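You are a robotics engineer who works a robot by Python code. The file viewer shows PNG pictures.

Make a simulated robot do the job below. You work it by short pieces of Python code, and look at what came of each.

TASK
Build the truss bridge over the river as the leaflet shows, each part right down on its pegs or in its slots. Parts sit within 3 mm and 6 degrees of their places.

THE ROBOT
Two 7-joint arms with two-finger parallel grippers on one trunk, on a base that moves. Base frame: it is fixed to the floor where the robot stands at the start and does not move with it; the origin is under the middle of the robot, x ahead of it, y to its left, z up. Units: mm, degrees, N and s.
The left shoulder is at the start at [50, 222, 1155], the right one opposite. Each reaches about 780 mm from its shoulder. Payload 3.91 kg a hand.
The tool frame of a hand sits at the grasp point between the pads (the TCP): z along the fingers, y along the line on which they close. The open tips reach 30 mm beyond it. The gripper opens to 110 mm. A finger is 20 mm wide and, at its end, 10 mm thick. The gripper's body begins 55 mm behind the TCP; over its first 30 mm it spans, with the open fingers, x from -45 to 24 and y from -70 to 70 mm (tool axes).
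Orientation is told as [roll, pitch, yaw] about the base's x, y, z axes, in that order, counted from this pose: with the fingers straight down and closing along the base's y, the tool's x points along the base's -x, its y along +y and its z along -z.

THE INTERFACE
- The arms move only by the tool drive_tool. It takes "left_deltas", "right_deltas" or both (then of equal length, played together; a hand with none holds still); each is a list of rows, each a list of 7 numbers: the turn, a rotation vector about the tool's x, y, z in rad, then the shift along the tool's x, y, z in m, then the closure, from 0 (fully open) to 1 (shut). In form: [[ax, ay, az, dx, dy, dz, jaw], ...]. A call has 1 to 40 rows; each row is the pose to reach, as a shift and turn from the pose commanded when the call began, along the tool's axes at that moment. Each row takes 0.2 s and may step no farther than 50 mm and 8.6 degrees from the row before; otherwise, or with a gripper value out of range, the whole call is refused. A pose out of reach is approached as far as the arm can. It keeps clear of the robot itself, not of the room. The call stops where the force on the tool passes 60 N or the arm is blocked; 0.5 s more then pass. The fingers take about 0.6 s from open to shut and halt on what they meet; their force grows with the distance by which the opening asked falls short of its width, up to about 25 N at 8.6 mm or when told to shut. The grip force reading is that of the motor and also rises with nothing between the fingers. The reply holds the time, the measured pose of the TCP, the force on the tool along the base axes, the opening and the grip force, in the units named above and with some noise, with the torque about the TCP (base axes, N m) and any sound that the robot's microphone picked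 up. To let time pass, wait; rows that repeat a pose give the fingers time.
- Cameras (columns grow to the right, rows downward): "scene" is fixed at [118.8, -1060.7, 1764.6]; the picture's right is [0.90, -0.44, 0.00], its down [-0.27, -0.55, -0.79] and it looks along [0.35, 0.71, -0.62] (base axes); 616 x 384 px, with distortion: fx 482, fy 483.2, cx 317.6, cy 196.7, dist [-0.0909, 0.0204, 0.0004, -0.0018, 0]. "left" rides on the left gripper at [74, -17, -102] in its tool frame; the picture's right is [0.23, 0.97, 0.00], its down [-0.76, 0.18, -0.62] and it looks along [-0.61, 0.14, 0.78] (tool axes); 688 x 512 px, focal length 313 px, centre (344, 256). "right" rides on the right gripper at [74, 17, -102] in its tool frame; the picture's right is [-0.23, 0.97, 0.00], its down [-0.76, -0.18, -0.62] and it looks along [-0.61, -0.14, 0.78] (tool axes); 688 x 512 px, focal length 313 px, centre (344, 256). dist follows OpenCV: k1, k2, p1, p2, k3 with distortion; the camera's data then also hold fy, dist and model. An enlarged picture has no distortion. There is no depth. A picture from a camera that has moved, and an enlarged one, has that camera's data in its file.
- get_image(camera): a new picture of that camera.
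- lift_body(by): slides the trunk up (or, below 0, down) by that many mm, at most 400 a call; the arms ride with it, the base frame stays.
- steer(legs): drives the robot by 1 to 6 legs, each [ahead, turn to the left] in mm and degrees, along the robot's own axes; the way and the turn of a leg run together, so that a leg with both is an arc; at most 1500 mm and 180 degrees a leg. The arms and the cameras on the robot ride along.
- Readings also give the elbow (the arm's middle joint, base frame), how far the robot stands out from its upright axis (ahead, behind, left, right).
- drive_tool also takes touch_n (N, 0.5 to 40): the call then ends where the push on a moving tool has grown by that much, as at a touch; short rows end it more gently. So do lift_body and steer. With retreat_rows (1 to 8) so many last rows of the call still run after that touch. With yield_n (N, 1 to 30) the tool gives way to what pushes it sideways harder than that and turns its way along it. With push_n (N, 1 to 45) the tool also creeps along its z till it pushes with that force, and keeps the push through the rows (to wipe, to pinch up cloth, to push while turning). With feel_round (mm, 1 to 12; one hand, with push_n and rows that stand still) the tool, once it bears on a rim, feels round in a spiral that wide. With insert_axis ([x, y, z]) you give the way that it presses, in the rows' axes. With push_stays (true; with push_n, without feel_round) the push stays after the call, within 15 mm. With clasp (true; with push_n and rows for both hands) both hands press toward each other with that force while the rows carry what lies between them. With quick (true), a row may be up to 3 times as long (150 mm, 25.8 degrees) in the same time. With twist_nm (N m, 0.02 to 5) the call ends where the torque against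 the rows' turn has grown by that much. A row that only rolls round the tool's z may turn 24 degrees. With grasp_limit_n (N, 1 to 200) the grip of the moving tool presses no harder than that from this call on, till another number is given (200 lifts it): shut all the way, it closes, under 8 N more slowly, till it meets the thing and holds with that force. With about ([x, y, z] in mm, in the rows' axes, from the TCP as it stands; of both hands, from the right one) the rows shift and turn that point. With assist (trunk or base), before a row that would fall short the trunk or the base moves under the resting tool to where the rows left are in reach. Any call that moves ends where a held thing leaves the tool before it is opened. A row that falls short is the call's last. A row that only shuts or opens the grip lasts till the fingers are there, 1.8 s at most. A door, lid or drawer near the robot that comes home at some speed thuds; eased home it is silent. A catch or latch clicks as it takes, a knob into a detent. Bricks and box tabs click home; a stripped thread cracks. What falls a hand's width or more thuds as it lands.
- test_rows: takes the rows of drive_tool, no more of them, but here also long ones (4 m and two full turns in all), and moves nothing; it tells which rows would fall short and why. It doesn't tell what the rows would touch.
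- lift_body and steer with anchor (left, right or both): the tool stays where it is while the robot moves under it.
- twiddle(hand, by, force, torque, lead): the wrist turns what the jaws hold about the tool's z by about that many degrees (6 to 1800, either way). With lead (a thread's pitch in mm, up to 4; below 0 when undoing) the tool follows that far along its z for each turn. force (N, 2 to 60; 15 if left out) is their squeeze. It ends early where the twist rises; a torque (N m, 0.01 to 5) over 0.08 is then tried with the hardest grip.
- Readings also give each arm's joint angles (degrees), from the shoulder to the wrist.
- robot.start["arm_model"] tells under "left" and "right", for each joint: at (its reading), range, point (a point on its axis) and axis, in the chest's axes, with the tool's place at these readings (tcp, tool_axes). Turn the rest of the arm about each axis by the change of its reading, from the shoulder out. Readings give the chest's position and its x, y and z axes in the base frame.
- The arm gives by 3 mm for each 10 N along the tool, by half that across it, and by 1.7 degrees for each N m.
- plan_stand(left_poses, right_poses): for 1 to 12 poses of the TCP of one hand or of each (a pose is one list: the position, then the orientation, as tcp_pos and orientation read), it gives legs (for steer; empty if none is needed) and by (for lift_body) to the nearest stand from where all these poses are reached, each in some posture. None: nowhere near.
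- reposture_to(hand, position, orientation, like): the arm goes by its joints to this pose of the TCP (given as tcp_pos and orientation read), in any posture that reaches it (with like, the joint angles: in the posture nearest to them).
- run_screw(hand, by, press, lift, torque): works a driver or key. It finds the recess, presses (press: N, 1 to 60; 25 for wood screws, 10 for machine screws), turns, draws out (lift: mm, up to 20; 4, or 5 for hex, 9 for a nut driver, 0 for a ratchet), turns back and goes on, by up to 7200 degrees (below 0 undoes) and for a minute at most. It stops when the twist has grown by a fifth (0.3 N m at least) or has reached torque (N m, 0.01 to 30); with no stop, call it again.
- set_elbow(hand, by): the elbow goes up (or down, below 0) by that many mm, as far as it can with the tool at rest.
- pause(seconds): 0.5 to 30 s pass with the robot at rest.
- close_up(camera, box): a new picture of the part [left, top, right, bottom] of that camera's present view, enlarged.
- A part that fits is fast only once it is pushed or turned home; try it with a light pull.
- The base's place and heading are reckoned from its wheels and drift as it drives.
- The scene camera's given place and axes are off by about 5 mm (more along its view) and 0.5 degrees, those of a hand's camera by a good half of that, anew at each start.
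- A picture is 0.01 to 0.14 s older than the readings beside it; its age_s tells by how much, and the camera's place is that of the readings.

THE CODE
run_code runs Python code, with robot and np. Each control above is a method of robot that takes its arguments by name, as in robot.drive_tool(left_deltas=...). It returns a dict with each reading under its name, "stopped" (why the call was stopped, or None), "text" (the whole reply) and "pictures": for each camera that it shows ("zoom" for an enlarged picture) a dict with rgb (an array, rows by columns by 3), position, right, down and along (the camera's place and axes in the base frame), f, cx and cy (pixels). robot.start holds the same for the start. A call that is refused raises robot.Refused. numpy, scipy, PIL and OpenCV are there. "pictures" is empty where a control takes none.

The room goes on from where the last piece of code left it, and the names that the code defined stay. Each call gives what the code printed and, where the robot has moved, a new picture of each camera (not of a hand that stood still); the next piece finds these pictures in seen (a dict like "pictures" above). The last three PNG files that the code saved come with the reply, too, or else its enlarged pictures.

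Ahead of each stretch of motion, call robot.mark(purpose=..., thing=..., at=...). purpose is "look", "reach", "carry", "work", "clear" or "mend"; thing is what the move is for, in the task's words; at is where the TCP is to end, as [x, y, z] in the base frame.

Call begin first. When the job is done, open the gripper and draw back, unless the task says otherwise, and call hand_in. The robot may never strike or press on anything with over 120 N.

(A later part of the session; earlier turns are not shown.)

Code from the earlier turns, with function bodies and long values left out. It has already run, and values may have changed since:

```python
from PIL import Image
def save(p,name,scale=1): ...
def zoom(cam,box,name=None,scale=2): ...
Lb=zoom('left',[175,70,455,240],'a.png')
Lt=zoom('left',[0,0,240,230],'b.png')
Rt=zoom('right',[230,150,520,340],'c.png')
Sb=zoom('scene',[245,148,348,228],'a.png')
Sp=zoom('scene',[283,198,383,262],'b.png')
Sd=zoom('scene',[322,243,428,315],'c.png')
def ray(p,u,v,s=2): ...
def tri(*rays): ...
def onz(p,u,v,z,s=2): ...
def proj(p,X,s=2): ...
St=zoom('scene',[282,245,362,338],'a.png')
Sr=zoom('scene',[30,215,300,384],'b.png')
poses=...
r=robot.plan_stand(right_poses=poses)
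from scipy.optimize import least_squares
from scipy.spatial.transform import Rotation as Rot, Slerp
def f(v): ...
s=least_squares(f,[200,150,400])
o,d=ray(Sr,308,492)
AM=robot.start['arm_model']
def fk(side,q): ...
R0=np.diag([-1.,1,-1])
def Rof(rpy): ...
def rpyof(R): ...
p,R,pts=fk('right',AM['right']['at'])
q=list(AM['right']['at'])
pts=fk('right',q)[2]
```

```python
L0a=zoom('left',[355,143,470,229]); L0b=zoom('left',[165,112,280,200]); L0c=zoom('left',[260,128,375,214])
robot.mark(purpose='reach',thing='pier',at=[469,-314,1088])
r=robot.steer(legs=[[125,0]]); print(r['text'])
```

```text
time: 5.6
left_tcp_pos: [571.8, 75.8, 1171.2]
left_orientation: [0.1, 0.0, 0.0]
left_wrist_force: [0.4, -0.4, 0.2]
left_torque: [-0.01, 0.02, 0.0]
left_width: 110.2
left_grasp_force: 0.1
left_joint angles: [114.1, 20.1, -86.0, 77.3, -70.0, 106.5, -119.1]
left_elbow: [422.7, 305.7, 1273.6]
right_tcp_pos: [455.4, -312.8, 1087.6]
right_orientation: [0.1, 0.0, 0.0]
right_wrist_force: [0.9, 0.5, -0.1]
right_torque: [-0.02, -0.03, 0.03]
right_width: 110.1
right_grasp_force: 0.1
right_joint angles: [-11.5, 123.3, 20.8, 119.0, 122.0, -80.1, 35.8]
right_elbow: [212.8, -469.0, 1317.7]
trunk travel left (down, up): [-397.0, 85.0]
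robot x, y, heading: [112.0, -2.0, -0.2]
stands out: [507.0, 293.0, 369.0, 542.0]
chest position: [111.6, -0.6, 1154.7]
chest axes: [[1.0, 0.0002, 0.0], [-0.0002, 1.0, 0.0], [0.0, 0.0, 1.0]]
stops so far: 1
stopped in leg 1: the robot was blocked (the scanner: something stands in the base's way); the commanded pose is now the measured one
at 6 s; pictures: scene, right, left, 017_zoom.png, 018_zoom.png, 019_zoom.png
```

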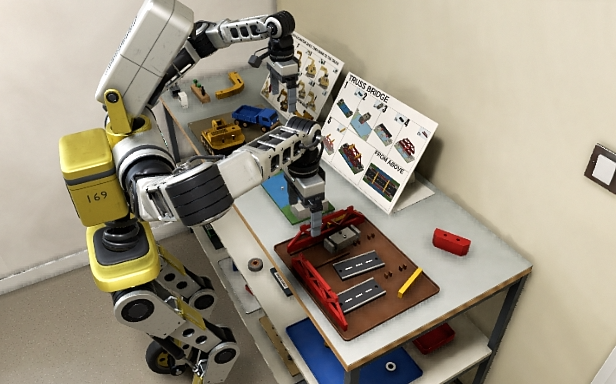

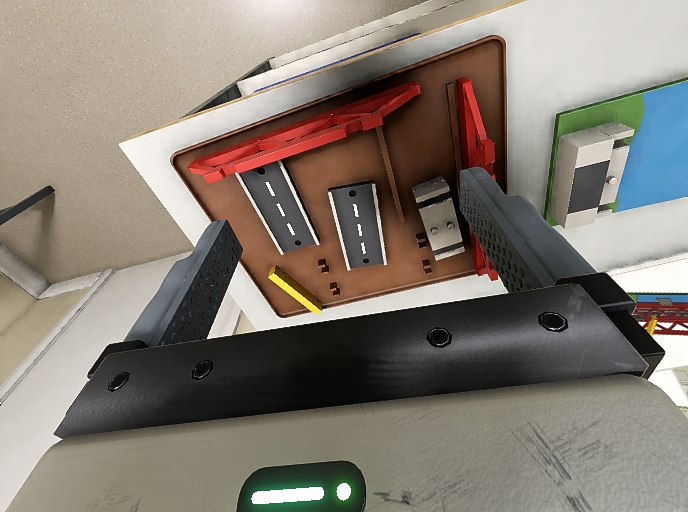

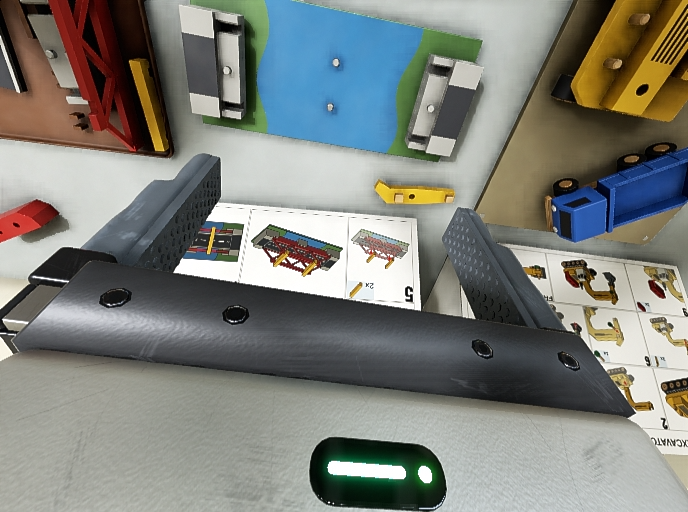

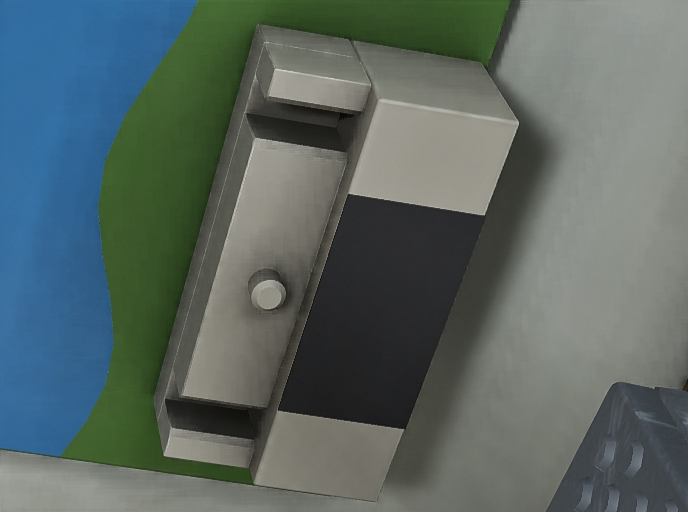

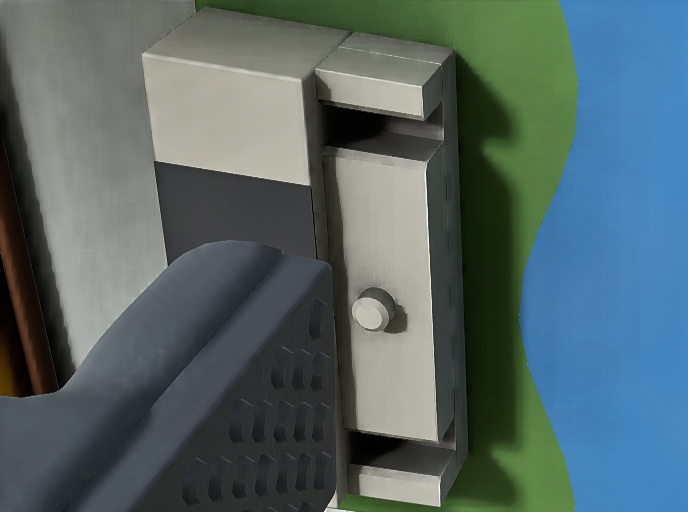

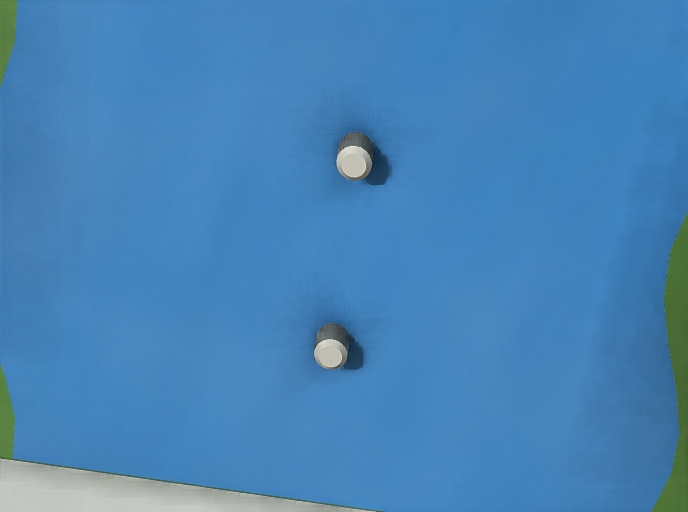

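```python
L1a=zoom('left',[365,45,525,164],'a.png'); L1b=zoom('left',[172,0,352,134],'b.png'); R1p=zoom('right',[378,173,498,263],'c.png')
for p in (L1a,L1b,R1p): print({k:v for k,v in p.items() if k!='rgb'})
```

```text
{'position': array([ 498.7,   57.7, 1273.7]), 'right': array([-0.2,  1. , -0. ]), 'down': array([0.8, 0.2, 0.6]), 'along': array([ 0.6,  0.1, -0.8]), 'f': 1346.0, 'cx': -90.3, 'cy': 907.4, 'age_s': 0.032}
{'position': array([ 498.7,   57.7, 1273.7]), 'right': array([-0.2,  1. , -0. ]), 'down': array([0.8, 0.2, 0.6]), 'along': array([ 0.6,  0.1, -0.8]), 'f': 1196.0, 'cx': 657.3, 'cy': 978.1, 'age_s': 0.032}
{'position': array([ 380.4, -296.7, 1190.3]), 'right': array([0.2, 1. , 0. ]), 'down': array([ 0.8, -0.2,  0.6]), 'along': array([ 0.6, -0.1, -0.8]), 'f': 1780.8, 'cx': -190.8, 'cy': 472.2, 'age_s': 0.039}
at 6 s; pictures: a.png, b.png, c.png
```

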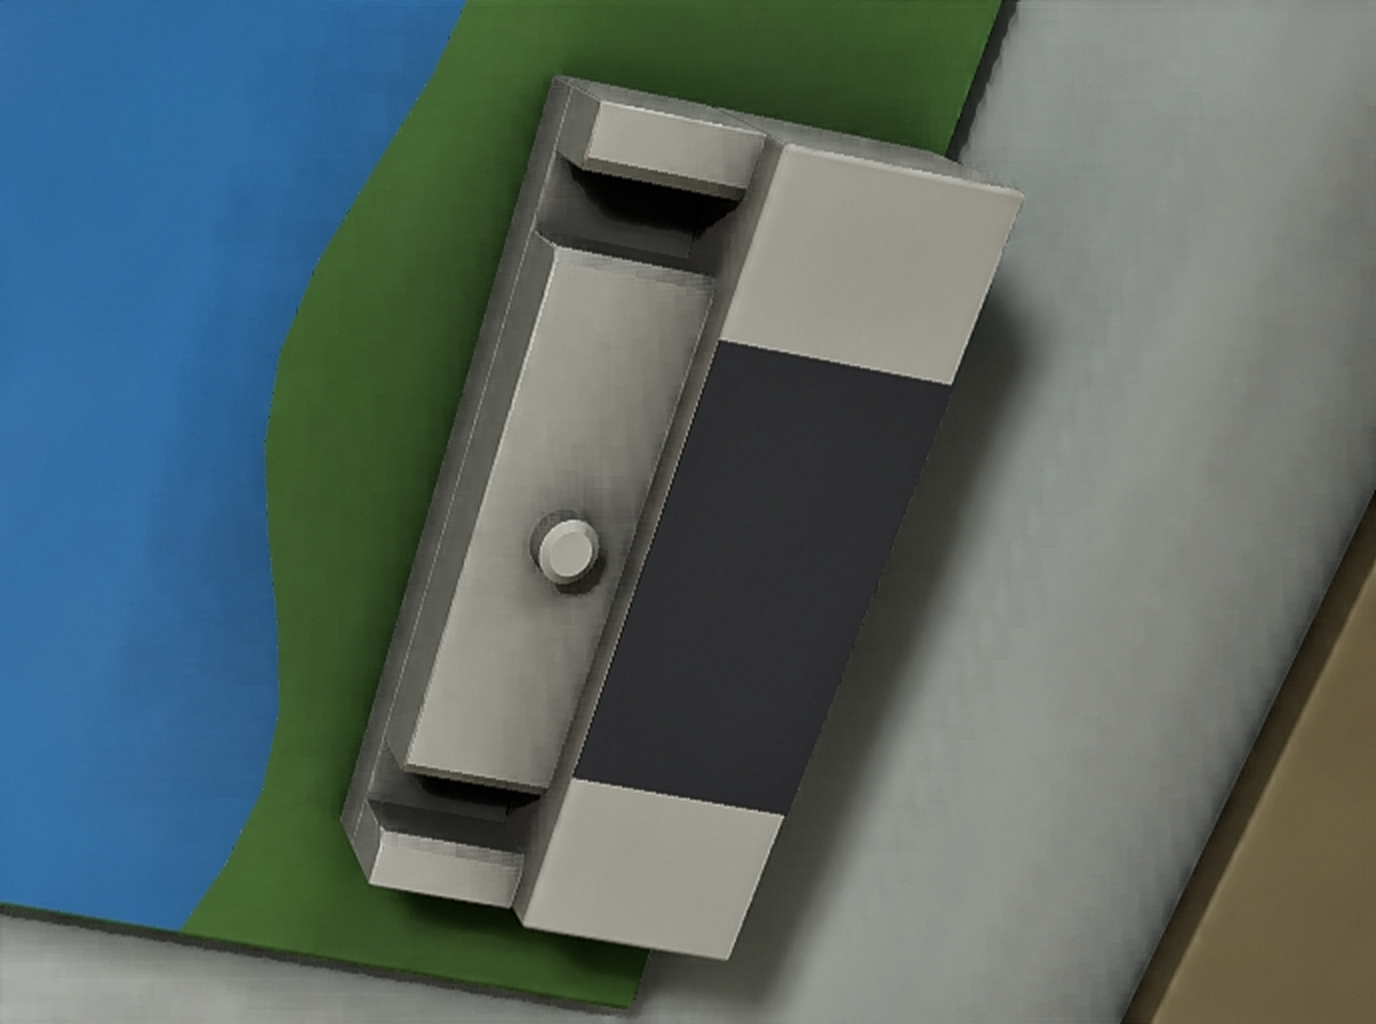

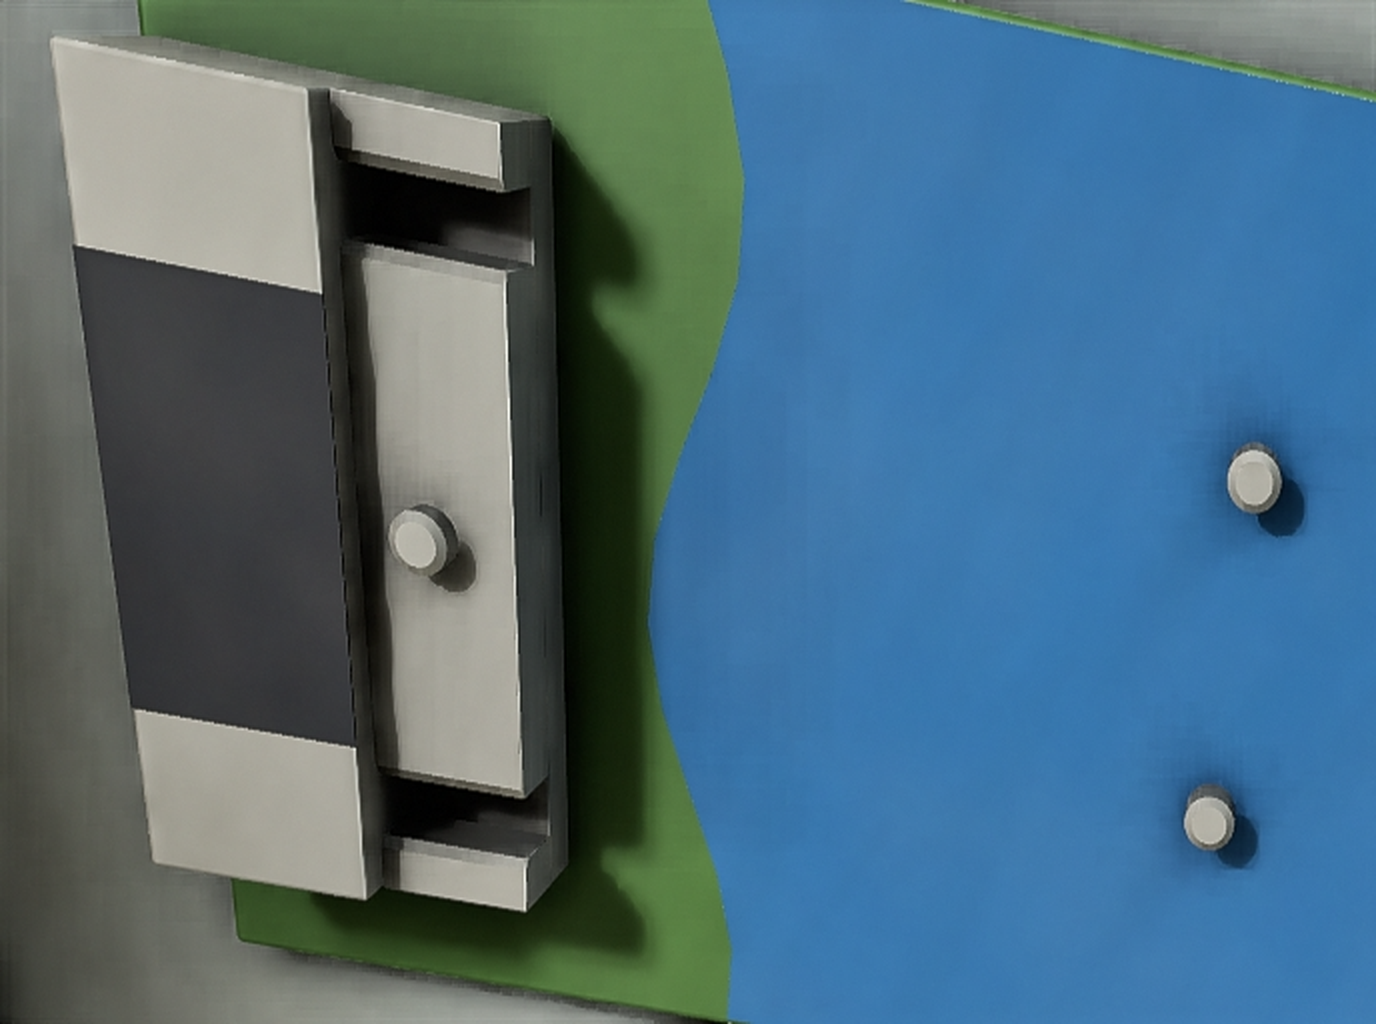

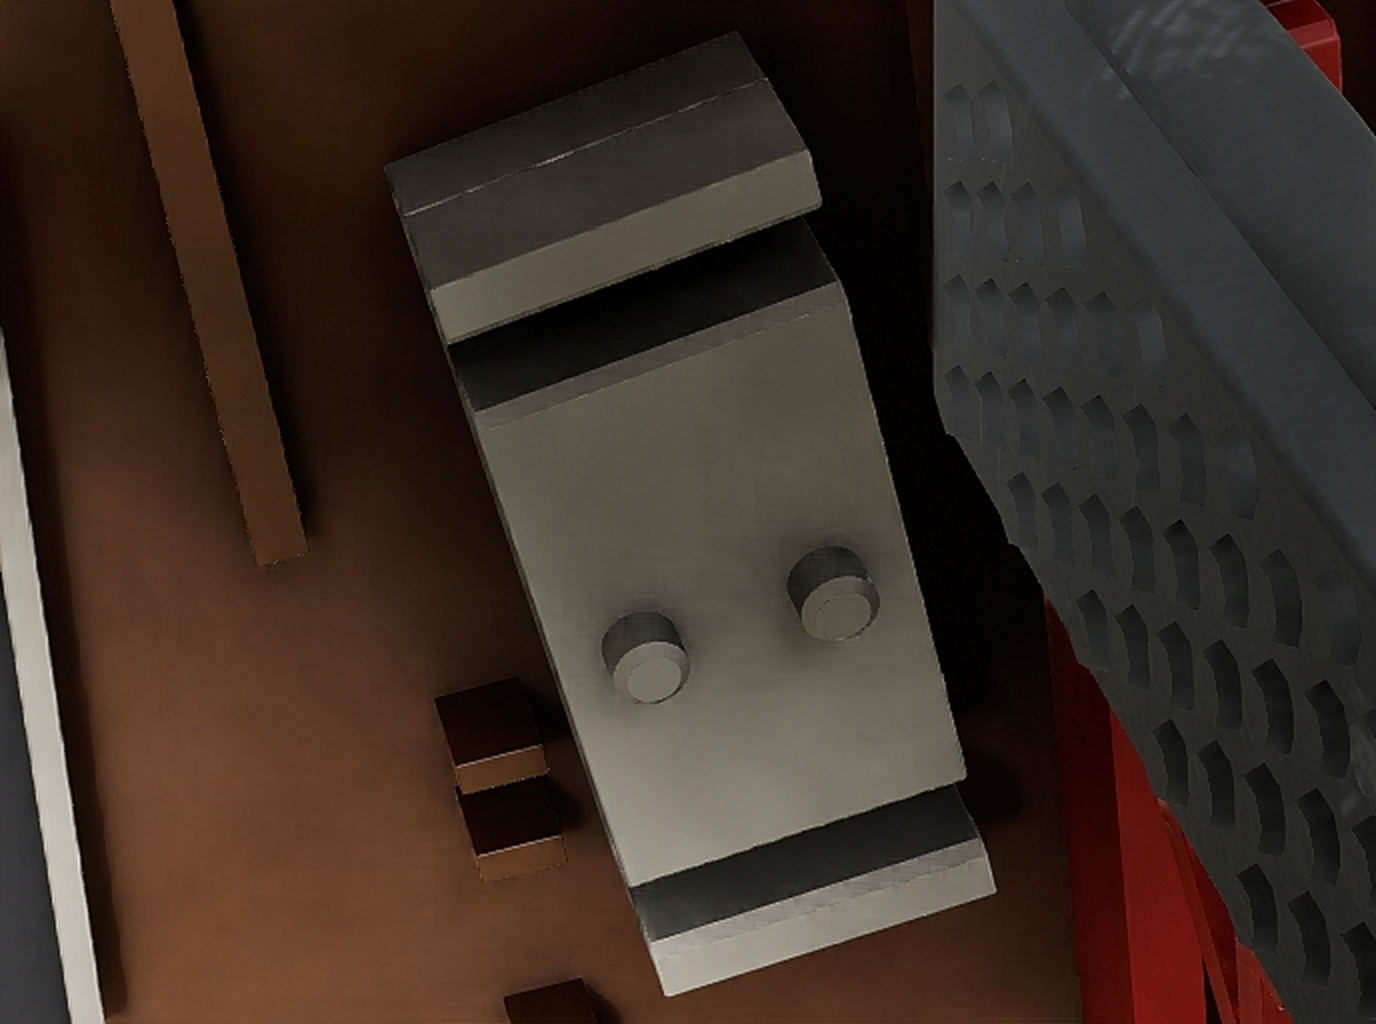

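```python
R1d=zoom('right',[215,155,435,319],'a.png'); R1b=zoom('right',[528,110,688,232],'b.png'); L1l=zoom('left',[175,200,355,290])
Image.fromarray(L1l['rgb'][::-1,::-1]).resize((1376,1024),Image.LANCZOS).save('c.png')
```

```text
at 6 s; pictures: a.png, b.png, c.png
```

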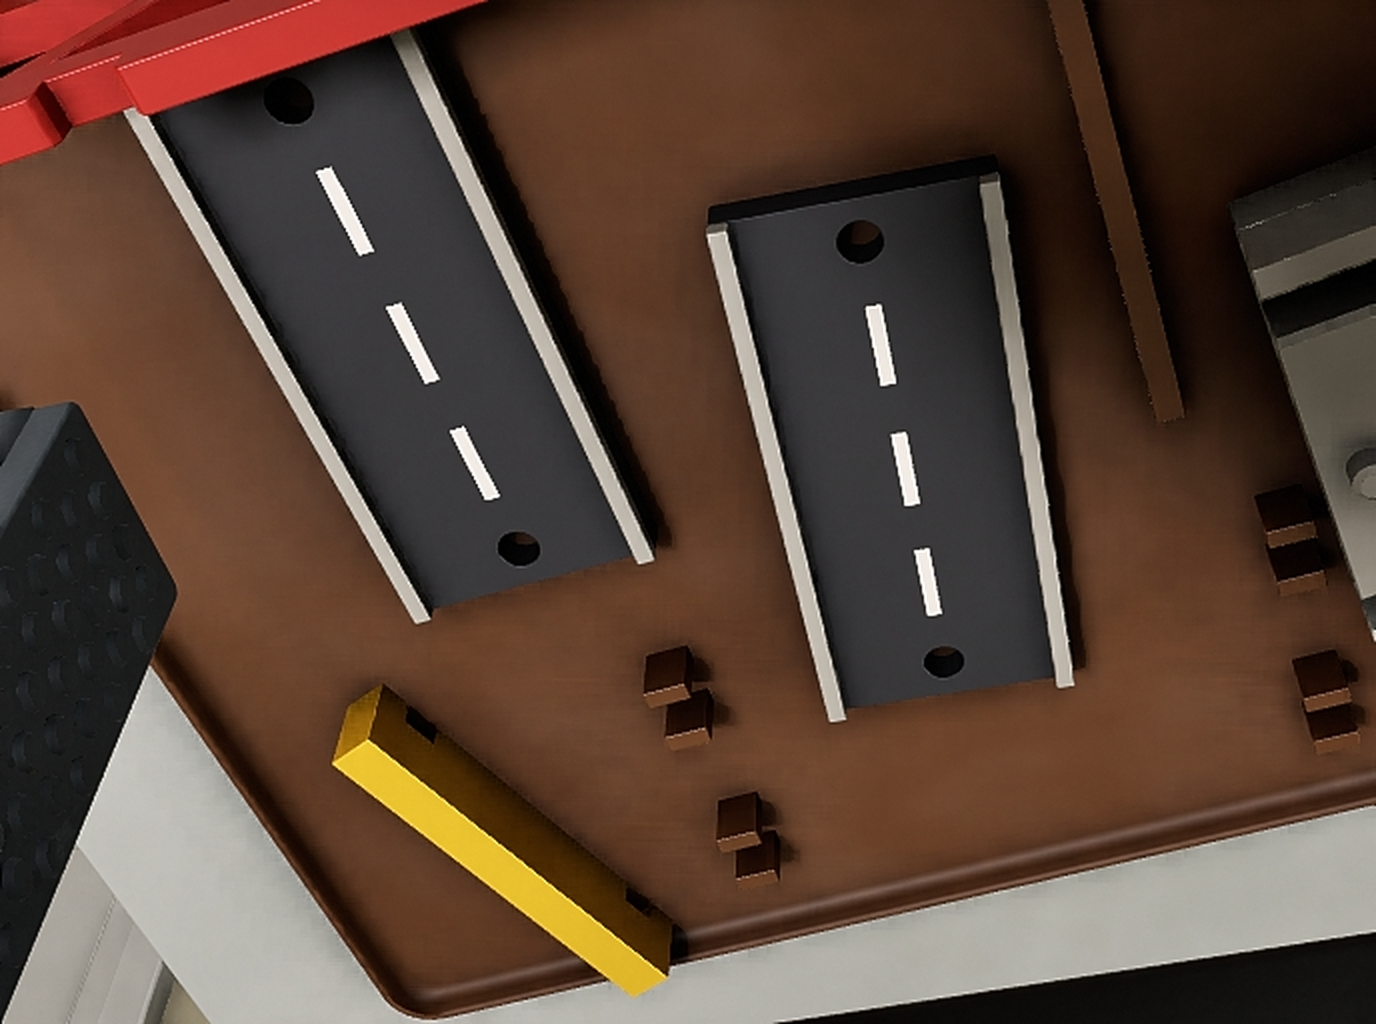

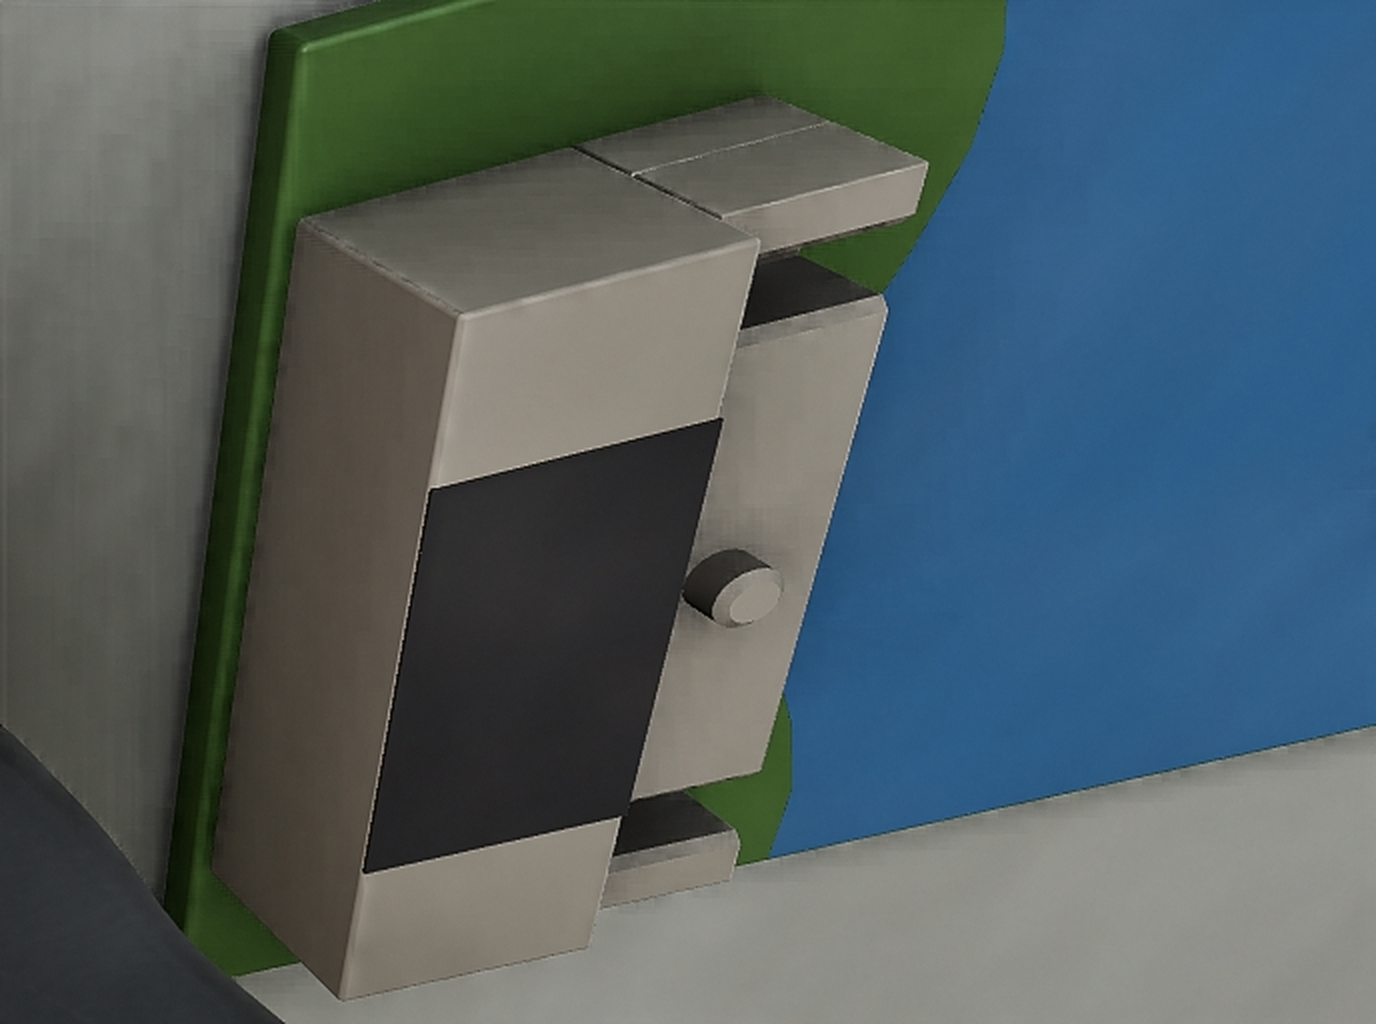

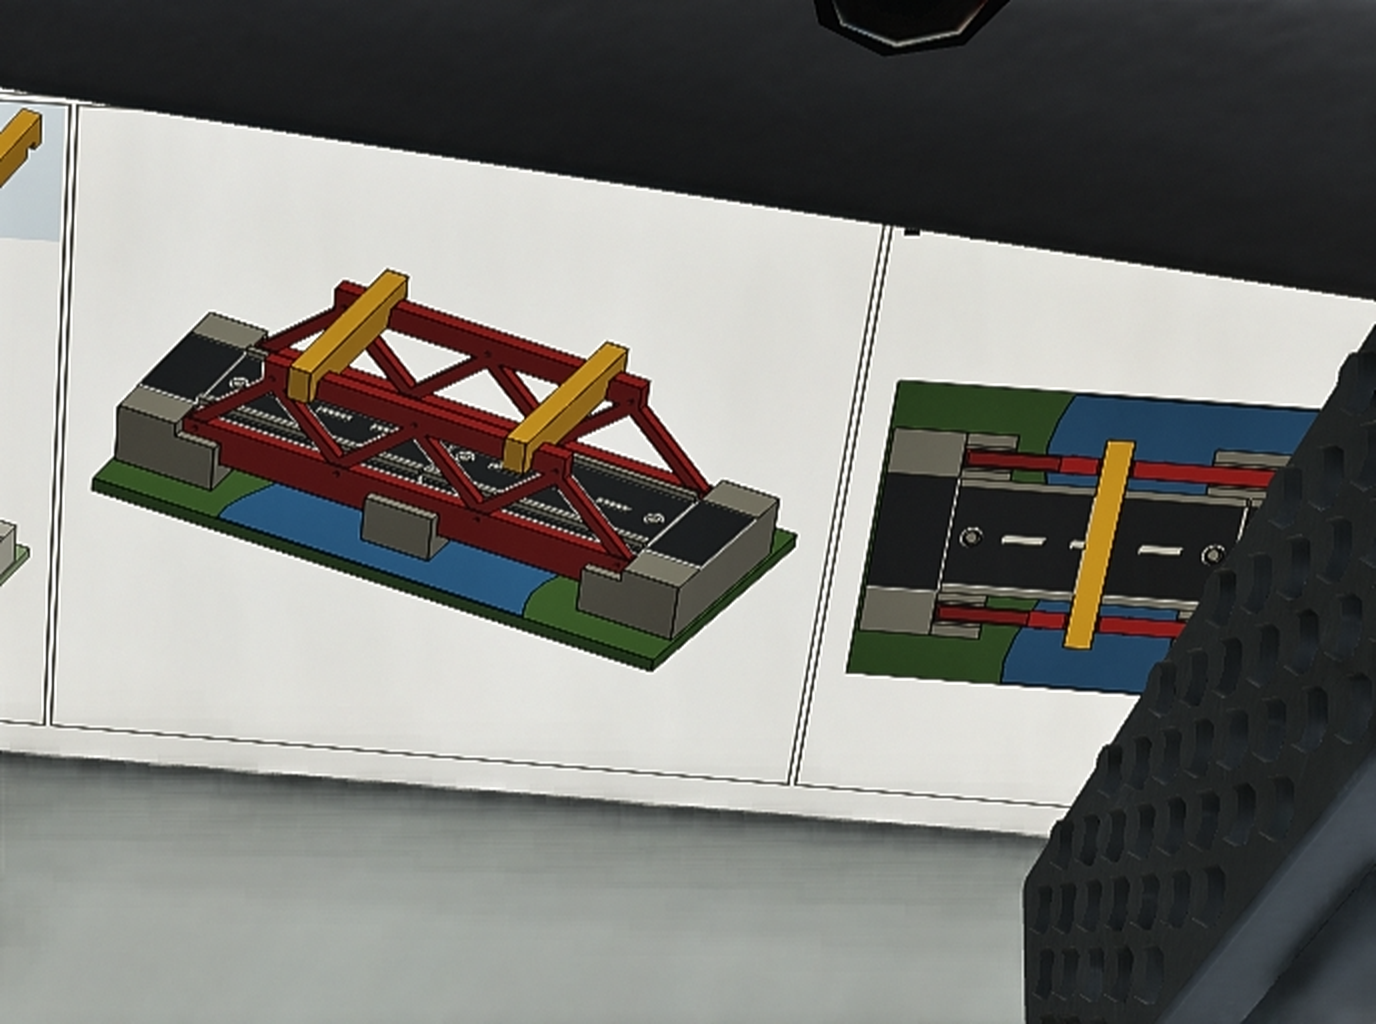

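```python
def Rc(p): 
    M=np.array([p['right'],p['down'],p['along']],float).T; U,_,V=np.linalg.svd(M); return U@V
def orth(M): U,_,V=np.linalg.svd(M); return U@V
MR={s:orth(np.array(AM[s]['tool_axes']).T).T@Rc(p) for s,p in (('left',Lb),('right',Rt))}
MP={'left':np.array([74.3,-17.3,-102.4]),'right':np.array([74.3,17.3,-102.4])}
def toolof(p,side='right'):
    R=Rc(p)@MR[side].T; return np.array(p['position'])-R@MP[side],R
PAR={};PRI={}
def par(k,v,sig):
    PAR[k]=np.array(v,float);PRI[k]=(np.array(v,float),np.array(sig,float)*np.ones(len(v)))
par('S',[0]*6,[7,7,10,.6,.6,.6]);par('L',[0]*6,[3,3,4,.3,.3,.3]);par('R',[0]*6,[3,3,4,.3,.3,.3]);par('pre',[0]*3,[2,1.5,.2])
OBS=[];INST={}
def inst(name,typ,pose,sig=[30,30,1e-3,1e-3,1e-3,20],frame='w',zref=None):
    INST[name]=(typ,frame,zref);par(name,pose,sig)
def feat(typ,name,abh,sig=10): par(typ+'.'+name,abh,sig)
def cam(p,c,P=None):
    P=P or PAR;e=P[c[0]];R=Rc(p);o=np.array(p['position'])+R@e[:3];R=R@Rot.from_rotvec(np.radians(e[3:])).as_matrix()
    if c.endswith('0'):
        b=P['pre'];Z=Rot.from_euler('z',b[2],degrees=True).as_matrix();o=Z@o+[b[0],b[1],0];R=Z@R
    return dict(position=o,right=R[:,0],down=R[:,1],along=R[:,2],f=p['f'],cx=p['cx'],cy=p['cy'],rgb=p['rgb'])
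def ipose(name,p=None,P=None):
    P=P or PAR;typ,fr,zref=INST[name];v=P[name];R=Rot.from_euler('xyz',v[3:],degrees=True).as_matrix();t=v[:3].copy()
    if zref: t[2]+=P[zref][0]
    if fr=='t':
        tp,tR=p['tool'] if 'tool' in p else toolof(p);H=tR@R0;t=tp+H@t;R=H@R
    return t,R
def ob(p,c,name,lst,s=2,sig=1.0):
    OBS.append((p,c,name,[(l[0],l[1],l[2]) for l in lst],np.array([l[3:5] for l in lst],float)/s,sig))
def obres(o,P):
    p,c,name,fs,uv,sig=o;t,R=ipose(name,p,P);typ=INST[name][0]
    X=np.array([P[typ+'.'+f]*[sx,sy,1] for f,sx,sy in fs])@R.T+t
    return (proj(cam(p,c,P),X,1)-uv)
def solve(keys=None,show=True):
    keys=keys or list(PAR);idx=np.cumsum([0]+[len(PAR[k]) for k in keys])
    x0=np.concatenate([PAR[k] for k in keys]);mu=np.concatenate([PRI[k][0] for k in keys]);sg=np.concatenate([PRI[k][1] for k in keys]);fr=sg>2e-3
    def un(y):
        x=x0.copy();x[fr]=y;P=dict(PAR);P.update({k:x[idx[i]:idx[i+1]] for i,k in enumerate(keys)});return P
    def f(y):
        P=un(y);return np.concatenate([(obres(o,P)/o[5]).ravel() for o in OBS]+[(y-mu[fr])/sg[fr]])
    s=least_squares(f,x0[fr],loss='soft_l1',f_scale=2,max_nfev=12,x_scale='jac');PAR.update(un(s.x))
    sd=np.zeros(len(x0));sd[fr]=np.sqrt(np.diag(np.linalg.pinv(s.jac.T@s.jac)))
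    global SD;SD={k:sd[idx[i]:idx[i+1]] for i,k in enumerate(keys)}
    for i,o in enumerate(OBS):
        e=obres(o,PAR)
        for ff,ee in zip(o[3],e):
            if show and np.hypot(*ee)>2.5*o[5]: print('res',i,o[1],o[2],ff,ee)
    print('rms',np.sqrt(np.mean(np.concatenate([obres(o,PAR).ravel() for o in OBS])**2)).round(2))
def show(*ks):
    with np.printoptions(precision=2):
        for k in ks: print(k,PAR[k],'+-',SD.get(k))
par('ztray',[848],10)
inst('base','B',[571,63,854,0,0,3.5],[30,30,30,1e-3,1e-3,20])
feat('B','plate',[70,160,0]);feat('B','rpeg',[24,0,9]);feat('B','apeg',[0,114,34]);feat('B','ao',[50,155,35]);feat('B','ai',[50,125,35]);feat('B','ro',[27,155,35]);feat('B','ri',[27,125,35]);feat('B','wall',[50,104,27]);feat('B','aob',[50,155,0],[10,10,1e-3]);feat('B','blk',[32,104,27])
ob(Sb,'S','base',[('rpeg',-1,0,483,374),('rpeg',1,0,614,330),('apeg',0,-1,715,484),('apeg',0,1,394,116),('ao',-1,-1,636,608),('ao',1,-1,925,507),('ao',1,1,472,18),('ro',-1,-1,699,585),('ro',1,-1,864,528),('ri',-1,-1,650,525),('ri',1,-1,811,471),('ro',1,1,415,31),('ri',1,1,455,76),('aob',-1,-1,638,697),('aob',1,-1,921,594),('wall',-1,-1,554,529),('wall',1,1,541,110)])
ob(Lb,'L0','base',[('rpeg',-1,0,708,513),('rpeg',1,0,689,671),('apeg',0,-1,255,565),('apeg',0,1,1104,694),('ao',-1,-1,64,346),('ao',-1,1,1311,553),('ao',1,1,1196,864),('ro',-1,-1,74,437),('ri',-1,-1,205,457),('ri',-1,1,1170,615),('ro',-1,1,1284,631),('ri',1,1,1114,792),('ro',1,1,1217,806)])
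ob(L1a,'L','base',[('apeg',0,1,570,553),('ri',-1,1,720,339),('ro',-1,1,952,385),('ri',1,1,573,778),('ro',1,1,785,815),('ao',-1,1,1024,193),('ao',1,1,729,961),('wall',-1,1,601,100),('wall',1,1,369,883),('blk',1,1,405,765)])
ob(L1b,'L','base',[('rpeg',-1,0,1254,481),('rpeg',1,0,1209,824),('apeg',0,-1,417,544),('ro',-1,-1,73,245),('ri',-1,-1,323,294),('ro',1,-1,132,709),('ri',1,-1,356,746),('ao',-1,-1,51,37),('ao',1,-1,152,863),('wall',-1,-1,501,122),('wall',1,-1,526,912),('blk',1,-1,523,791)])
ob(R1b,'R','base',[('apeg',0,-1,753,602),('ro',-1,-1,430,490),('ri',-1,-1,723,418),('ro',1,-1,364,874),('ri',1,-1,621,817),('ao',-1,-1,461,316),('ao',1,-1,341,1000),('aob',-1,-1,299,218),('aob',1,-1,211,872),('wall',-1,-1,928,162),('wall',1,-1,731,879),('blk',1,-1,761,771)])
inst('pier','P',[604,-227,0,0,0,11],zref='ztray')
feat('P','peg',[0,10,34]);feat('P','top',[50,19,27]);feat('P','bot',[50,19,0],[10,10,1e-3]);feat('P','blk',[32,19,27])
ob(Sp,'S','pier',[('peg',0,-1,758,449),('peg',0,1,702,402),('top',-1,1,504,492),('top',-1,-1,609,585),('top',1,-1,949,404),('top',1,1,842,316),('bot',-1,-1,609,675),('blk',1,1,785,347),('blk',1,-1,892,435)])
ob(Rt,'R0','pier',[('peg',0,-1,989,744),('peg',0,1,1056,724),('top',-1,-1,916,629),('top',-1,1,1044,587),('bot',-1,-1,895,569),('bot',-1,1,1020,529)])
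ob(Lt,'L0','pier',[('peg',0,-1,353,683),('top',-1,-1,243,490),('top',1,-1,415,832),('blk',1,-1,387,779)])
ob(R1p,'R','pier',[('peg',0,-1,654,679),('peg',0,1,845,613),('top',-1,-1,431,290),('top',-1,1,809,150),('top',1,-1,667,996),('top',1,1,997,891),('bot',-1,-1,385,166),('bot',-1,1,737,32),('blk',1,1,966,777),('blk',1,-1,631,886)])
inst('d1','D',[600,-327,0,0,0,0],zref='ztray');inst('d2','D',[547,-416,0,0,0,5],zref='ztray')
feat('D','hole',[52,0,8]);feat('D','dash',[28,0,8]);feat('D','curb',[62,27,11]);feat('D','bot',[62,27,0],[10,10,1e-3])
ob(Sd,'S','d1',[('hole',1,0,627,167),('hole',-1,0,248,296),('dash',0,0,441,230),('dash',-1,0,333,267),('dash',1,0,547,194),('curb',-1,1,166,219),('curb',1,1,606,74),('curb',1,-1,717,216),('curb',-1,-1,267,374),('bot',-1,-1,268,406)])
ob(Sd,'S','d2',[('hole',1,0,625,464),('dash',0,0,441,553),('dash',-1,0,334,606),('dash',1,0,547,502),('curb',1,1,590,362),('curb',1,-1,730,514),('curb',-1,-1,284,738)])
ob(Rt,'R0','d1',[('hole',-1,0,657,596),('dash',-1,0,669,653),('dash',0,0,682,722),('dash',1,0,695,786)])
ob(Rt,'R0','d2',[('hole',1,0,427,767),('dash',0,0,366,652),('dash',1,0,401,719)])
ob(Lt,'L0','d1',[('hole',1,0,130,733),('dash',0,0,66,563),('dash',1,0,104,663),('dash',-1,0,24,454)])
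ob(R1d,'R','d1',[('hole',-1,0,860,242),('hole',1,0,943,662),('dash',-1,0,881,345),('dash',0,0,905,469),('dash',1,0,928,582),('curb',-1,-1,707,234),('curb',1,-1,830,722),('curb',1,1,1074,685),('bot',-1,1,996,155)])
ob(R1d,'R','d2',[('hole',-1,0,289,101),('hole',1,0,519,548),('dash',-1,0,345,211),('dash',0,0,413,343),('dash',1,0,475,464),('curb',1,-1,416,624),('curb',1,1,654,560)])
inst('b2','C',[682,-438,0,0,0,25],zref='ztray');feat('C','top',[50,6,20]);feat('C','bot',[50,6,0],[10,10,1e-3])
ob(Sd,'S','b2',[('top',-1,1,861,514),('top',-1,-1,903,538),('top',1,-1,1119,282),('top',1,1,1076,260),('bot',-1,-1,895,594),('bot',-1,1,853,570)])
ob(R1d,'R','b2',[('top',-1,1,367,739),('top',-1,-1,332,763),('top',1,-1,636,997),('top',1,1,668,976),('bot',-1,1,384,684)])
import time;t=time.time();solve();print(time.time()-t);show(*PAR)
```

```text
res 6 R0 pier ('peg', 0, -1) [1.4 2.2]
res 6 R0 pier ('peg', 0, 1) [1.6 2.4]
rms 0.58
0.6748683452606201
S [-0.04  0.93  1.82 -0.03 -0.04 -0.16] +- [4.16 3.61 7.3  0.12 0.17 0.17]
L [ 0.66  0.49 -1.73 -0.01 -0.15  0.54] +- [2.5  2.32 2.88 0.14 0.15 0.17]
R [-0.69 -1.15 -3.74  0.3   0.27 -0.17] +- [2.28 2.16 2.79 0.12 0.15 0.16]
pre [ 3.54  0.03 -0.04] +- [0.72 0.55 0.04]
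ztray [848.35] +- [3.62]
base [572.34  62.66 853.9    0.     0.     3.15] +- [2.79 2.63 3.58 0.   0.   0.2 ]
B.plate [ 70. 160.   0.] +- [10. 10. 10.]
B.rpeg [23.88 -0.    8.84] +- [ 0.23 10.    0.62]
B.apeg [ -0.   115.04  33.97] +- [10.    0.76  0.5 ]
B.ao [ 49.3  156.64  34.86] +- [0.33 1.02 0.47]
B.ai [ 50. 125.  35.] +- [10. 10. 10.]
B.ro [ 27.79 156.81  35.36] +- [0.2  1.02 0.47]
B.ri [ 27.8  125.16  35.4 ] +- [0.2  0.82 0.47]
B.wall [ 49.51 103.22  27.23] +- [0.33 0.68 0.46]
B.aob [ 49.42 156.42   0.  ] +- [0.37 1.04 0.  ]
B.blk [ 32.06 103.3   27.3 ] +- [0.29 0.69 0.56]
pier [ 603.5  -227.      0.      0.      0.     10.92] +- [2.72 2.25 0.   0.   0.   0.21]
P.peg [-0.    9.95 34.19] +- [10.    0.15  0.57]
P.top [49.25 18.69 27.55] +- [0.34 0.15 0.53]
P.bot [49.04 18.63  0.  ] +- [0.46 0.18 0.  ]
P.blk [31.91 18.62 27.55] +- [0.41 0.19 0.62]
d1 [ 599.09 -325.76    0.      0.      0.     -1.7 ] +- [2.74 2.44 0.   0.   0.   0.23]
d2 [ 548.37 -414.16    0.      0.      0.      5.04] +- [2.67 2.69 0.   0.   0.   0.25]
D.hole [52.34  0.    8.04] +- [ 0.38 10.    0.5 ]
D.dash [29.71 -0.    8.18] +- [ 0.24 10.    0.47]
D.curb [61.58 27.4  11.91] +- [0.43 0.23 0.48]
D.bot [60.93 27.71  0.  ] +- [0.55 0.4  0.  ]
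b2 [ 682.66 -437.39    0.      0.      0.     25.84] +- [3.11 2.89 0.   0.   0.   0.27]
C.top [50.41  5.63 19.36] +- [0.39 0.19 0.59]
C.bot [50.07  5.61  0.  ] +- [0.6  0.31 0.  ]
at 6 s; pictures: none, as the robot has not moved
```

```python
JAW={'left':110.,'right':110.}
def now(side='right'):
    p=robot.get_image(camera=side)['pictures'][side];return toolof(p,side)
def curve(pts,rad):
    pts=[np.array(p,float) for p in pts];out=[pts[0]]
    for i in range(1,len(pts)-1):
        a,b,c=pts[i-1],pts[i],pts[i+1];la=np.linalg.norm(a-b);lc=np.linalg.norm(c-b)
        rr=rad[i-1] if isinstance(rad,list) else rad
        r1,r2=rr if isinstance(rr,tuple) else (rr,rr)
        A=b+(a-b)/la*min(r1,la*(1 if i==1 else .5));C=b+(c-b)/lc*min(r2,lc*(1 if i==len(pts)-2 else .5))
        out+=[(1-t)**2*A+2*t*(1-t)*b+t*t*C for t in np.linspace(0,1,25)]
    out.append(pts[-1]);out=np.array(out);s=np.r_[0,np.cumsum(np.linalg.norm(np.diff(out,axis=0),axis=1)+1e-9)]
    u=np.linspace(0,1,801);return u,np.stack([np.interp(u*s[-1],s,out[:,k]) for k in range(3)],1)
def ramp(u,a,b,e=.2):
    t=np.clip((u-a)/(b-a),0,1);v=1/(1-e)
    return np.where(t<e,v*t*t/(2*e),np.where(t>1-e,1-v*(1-t)**2/(2*e),v*(t-e/2)))
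def plan(side,way,R1=None,w=None,turn=(0,1),jw=(0,1),rad=40,step=40,n=None,start=None,w0=None):
    p0,Ra=start or now(side);R1=Ra if R1 is None else (Rof(R1) if np.ndim(R1)==1 else R1);w0=JAW[side] if w0 is None else w0;w=w0 if w is None else w
    u,P=curve([p0]+list(way),rad);rv=Rot.from_matrix(Ra.T@R1).as_rotvec();fr=ramp(u,*turn);W=w0+(w-w0)*ramp(u,*jw)
    c=np.r_[0,np.cumsum((((np.linalg.norm(np.diff(P,axis=0),axis=1)/step)**4+(np.diff(fr)*np.degrees(np.linalg.norm(rv))/8.)**4)**.25)+1e-9)]
    n=n or max(2,int(np.ceil(c[-1]+2.5)));e=min(.5,max(.01,1-c[-1]/n))
    uu=np.interp(ramp(np.arange(1,n+1)/n,0,1,e)*c[-1],c,u)
    rows=[];poses=[]
    for x in uu:
        p=np.array([np.interp(x,u,P[:,k]) for k in range(3)]);r_=rv*np.interp(x,u,fr)
        rows.append([float(v) for v in np.r_[r_,Ra.T@(p-p0)/1000,np.clip(1-np.interp(x,u,W)/110,0,1)]]);poses.append((p,Ra@Rot.from_rotvec(r_).as_matrix()))
    global POSES;POSES=poses
    return rows
def rep(r,side='right'):
    print('stopped:',r['stopped'],'| pos',r[side+'_tcp_pos'],'ori',r[side+'_orientation'],'F',r[side+'_wrist_force'],'T',r[side+'_torque'],'w',r[side+'_width'],'g',r[side+'_grasp_force'],'q',r[side+'_joint angles'],'chest',r['chest position'])
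    print([l for l in r['text'].split('\n') if not l.startswith(('time','left_','right_','trunk tr','robot x','stands out','chest')) or 'mean' in l])
def run(rows,**kw):
    r=robot.drive_tool(right_deltas=rows,**kw);JAW['right']=110*(1-rows[-1][6]);rep(r)
    p,R=now()
    with np.printoptions(precision=2): print('tool',p,rpyof(R))
    return r
rr=plan('right',[[603.5,-227,1040],[603.5,-227,950]],[0,0,101],rad=70,turn=(0,.9))
lr=plan('left',[[450,270,1165],[390,300,1070]],[0,-30,-55],rad=110,n=len(rr))
print(len(rr));print(robot.test_rows(left_deltas=lr,right_deltas=rr)['text'])
```

```text
17
left hand would fall short: row 12, 13, 14, 15, 16, 17 (row 12: joint 7 at its end (1 is at the shoulder); short by 18.0 mm and 4.0 degrees; another posture of the arm reaches the last pose; with assist the robot looks for a place from which the rows are in reach)
at 6 s; pictures: scene
```

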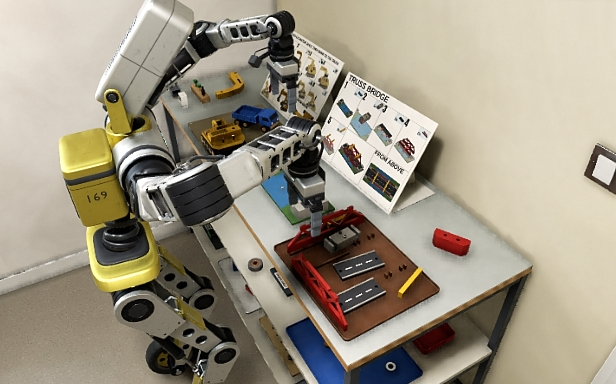

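```python
sl=now('left')
def vis(side,p,R,X):
    Rr=R@MR[side];return proj(dict(position=p+R@MP[side],right=Rr[:,0],down=Rr[:,1],along=Rr[:,2],f=313,cx=344,cy=256),X,1)
for P_,o in [([390,280,1080],[0,-30,-40]),([390,280,1080],[0,-45,-40]),([390,270,1090],[0,-40,-45]),([390,270,1090],[-15,-35,-30]),([400,280,1100],[0,-30,-50]),([420,290,1100],[0,-30,-55])]:
    lr=plan('left',[P_],o,n=len(rr),start=sl)
    print(P_,o,robot.test_rows(left_deltas=lr,right_deltas=rr)['text'][:150]);print(vis('left',np.array(P_),Rof(o),[[572,63,880],[578,-52,888],[566,177,888],[610,0,945]]).round().tolist())
```

```text
[390, 280, 1080] [0, -30, -40] left hand would fall short: row 16, 17 (row 16: joint 4, 7 at its end (1 is at the shoulder); short by 8.0 mm and 0.0 degrees; the last pose is in rea
[[288.0, 186.0], [234.0, 206.0], [356.0, 171.0], [264.0, 243.0]]
[390, 280, 1080] [0, -45, -40] left hand would fall short: row 12, 13, 14, 15, 16, 17 (row 12: joint 4 at its end (1 is at the shoulder); short by 11.0 mm and 3.0 degrees; the last 
[[298.0, 120.0], [242.0, 139.0], [372.0, 108.0], [274.0, 180.0]]
[390, 270, 1090] [0, -40, -45] left hand would fall short: row 14, 15, 16, 17 (row 14: joint 4, 7 at its end (1 is at the shoulder); short by 14.0 mm and 2.0 degrees; the last pose 
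[[319.0, 141.0], [266.0, 163.0], [390.0, 122.0], [296.0, 200.0]]
[390, 270, 1090] [-15, -35, -30] every row is in reach
[[327.0, 156.0], [270.0, 165.0], [399.0, 155.0], [292.0, 207.0]]
[400, 280, 1100] [0, -30, -50] left hand would fall short: row 13, 16, 17 (row 13: joint 7 at its end (1 is at the shoulder); short by 4.0 mm and 1.0 degrees; another posture of the
[[319.0, 180.0], [271.0, 206.0], [382.0, 155.0], [300.0, 238.0]]
[420, 290, 1100] [0, -30, -55] left hand would fall short: row 14, 15, 16, 17 (row 14: joint 6, 7 at its end (1 is at the shoulder); short by 17.0 mm and 3.0 degrees; another postur
[[320.0, 179.0], [277.0, 208.0], [379.0, 149.0], [306.0, 238.0]]
at 6 s; pictures: scene
```

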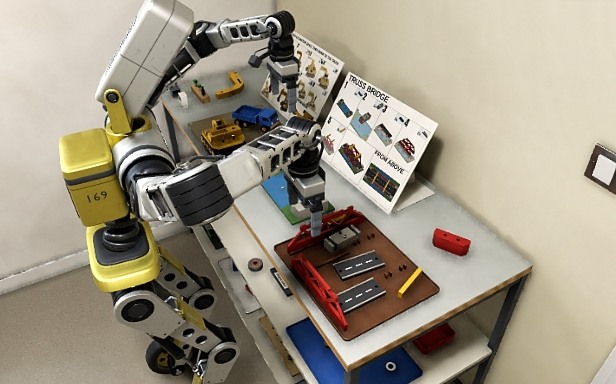

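```python
lr=plan('left',[[390,270,1090]],[-15,-35,-30],n=len(rr))
robot.mark(purpose='reach',thing='pier',at=[603.5,-227,886])
r=run(rr,left_deltas=lr);rep(r,'left')
R2=zoom('right',[215,110,495,318],'a.png')
L2=zoom('left',[235,85,435,234],'b.png')
```

```text
stopped: None | pos [603.5, -227.2, 949.8] ori [0.1, 0.1, 100.9] F [0.0, 0.2, 1.2] T [0.0, -0.02, -0.01] w 110.1 g 0.0 q [-63.0, 144.6, 46.1, 89.9, 114.2, -64.8, -60.4] chest [110.7, -0.7, 1154.4]
["left joints allow a turn about the tool's z of: [0.0, -350.0]", "right joints allow a turn about the tool's z of: [230.0, -110.0]", 'stops so far: 1']
tool [ 601.43 -224.74  950.32] [ -0.02  -0.01 100.92]
stopped: None | pos [387.9, 270.1, 1090.7] ori [-15.2, -34.9, -30.0] F [0.3, 0.0, 0.4] T [0.03, -0.01, 0.0] w 110.2 g 0.0 q [139.9, 107.5, -108.1, 141.2, -64.9, 82.5, -172.7] chest [110.7, -0.7, 1154.4]
["left joints allow a turn about the tool's z of: [0.0, -350.0]", "right joints allow a turn about the tool's z of: [230.0, -110.0]", 'stops so far: 1']
at 9 s; pictures: scene, right, left, a.png, b.png
```

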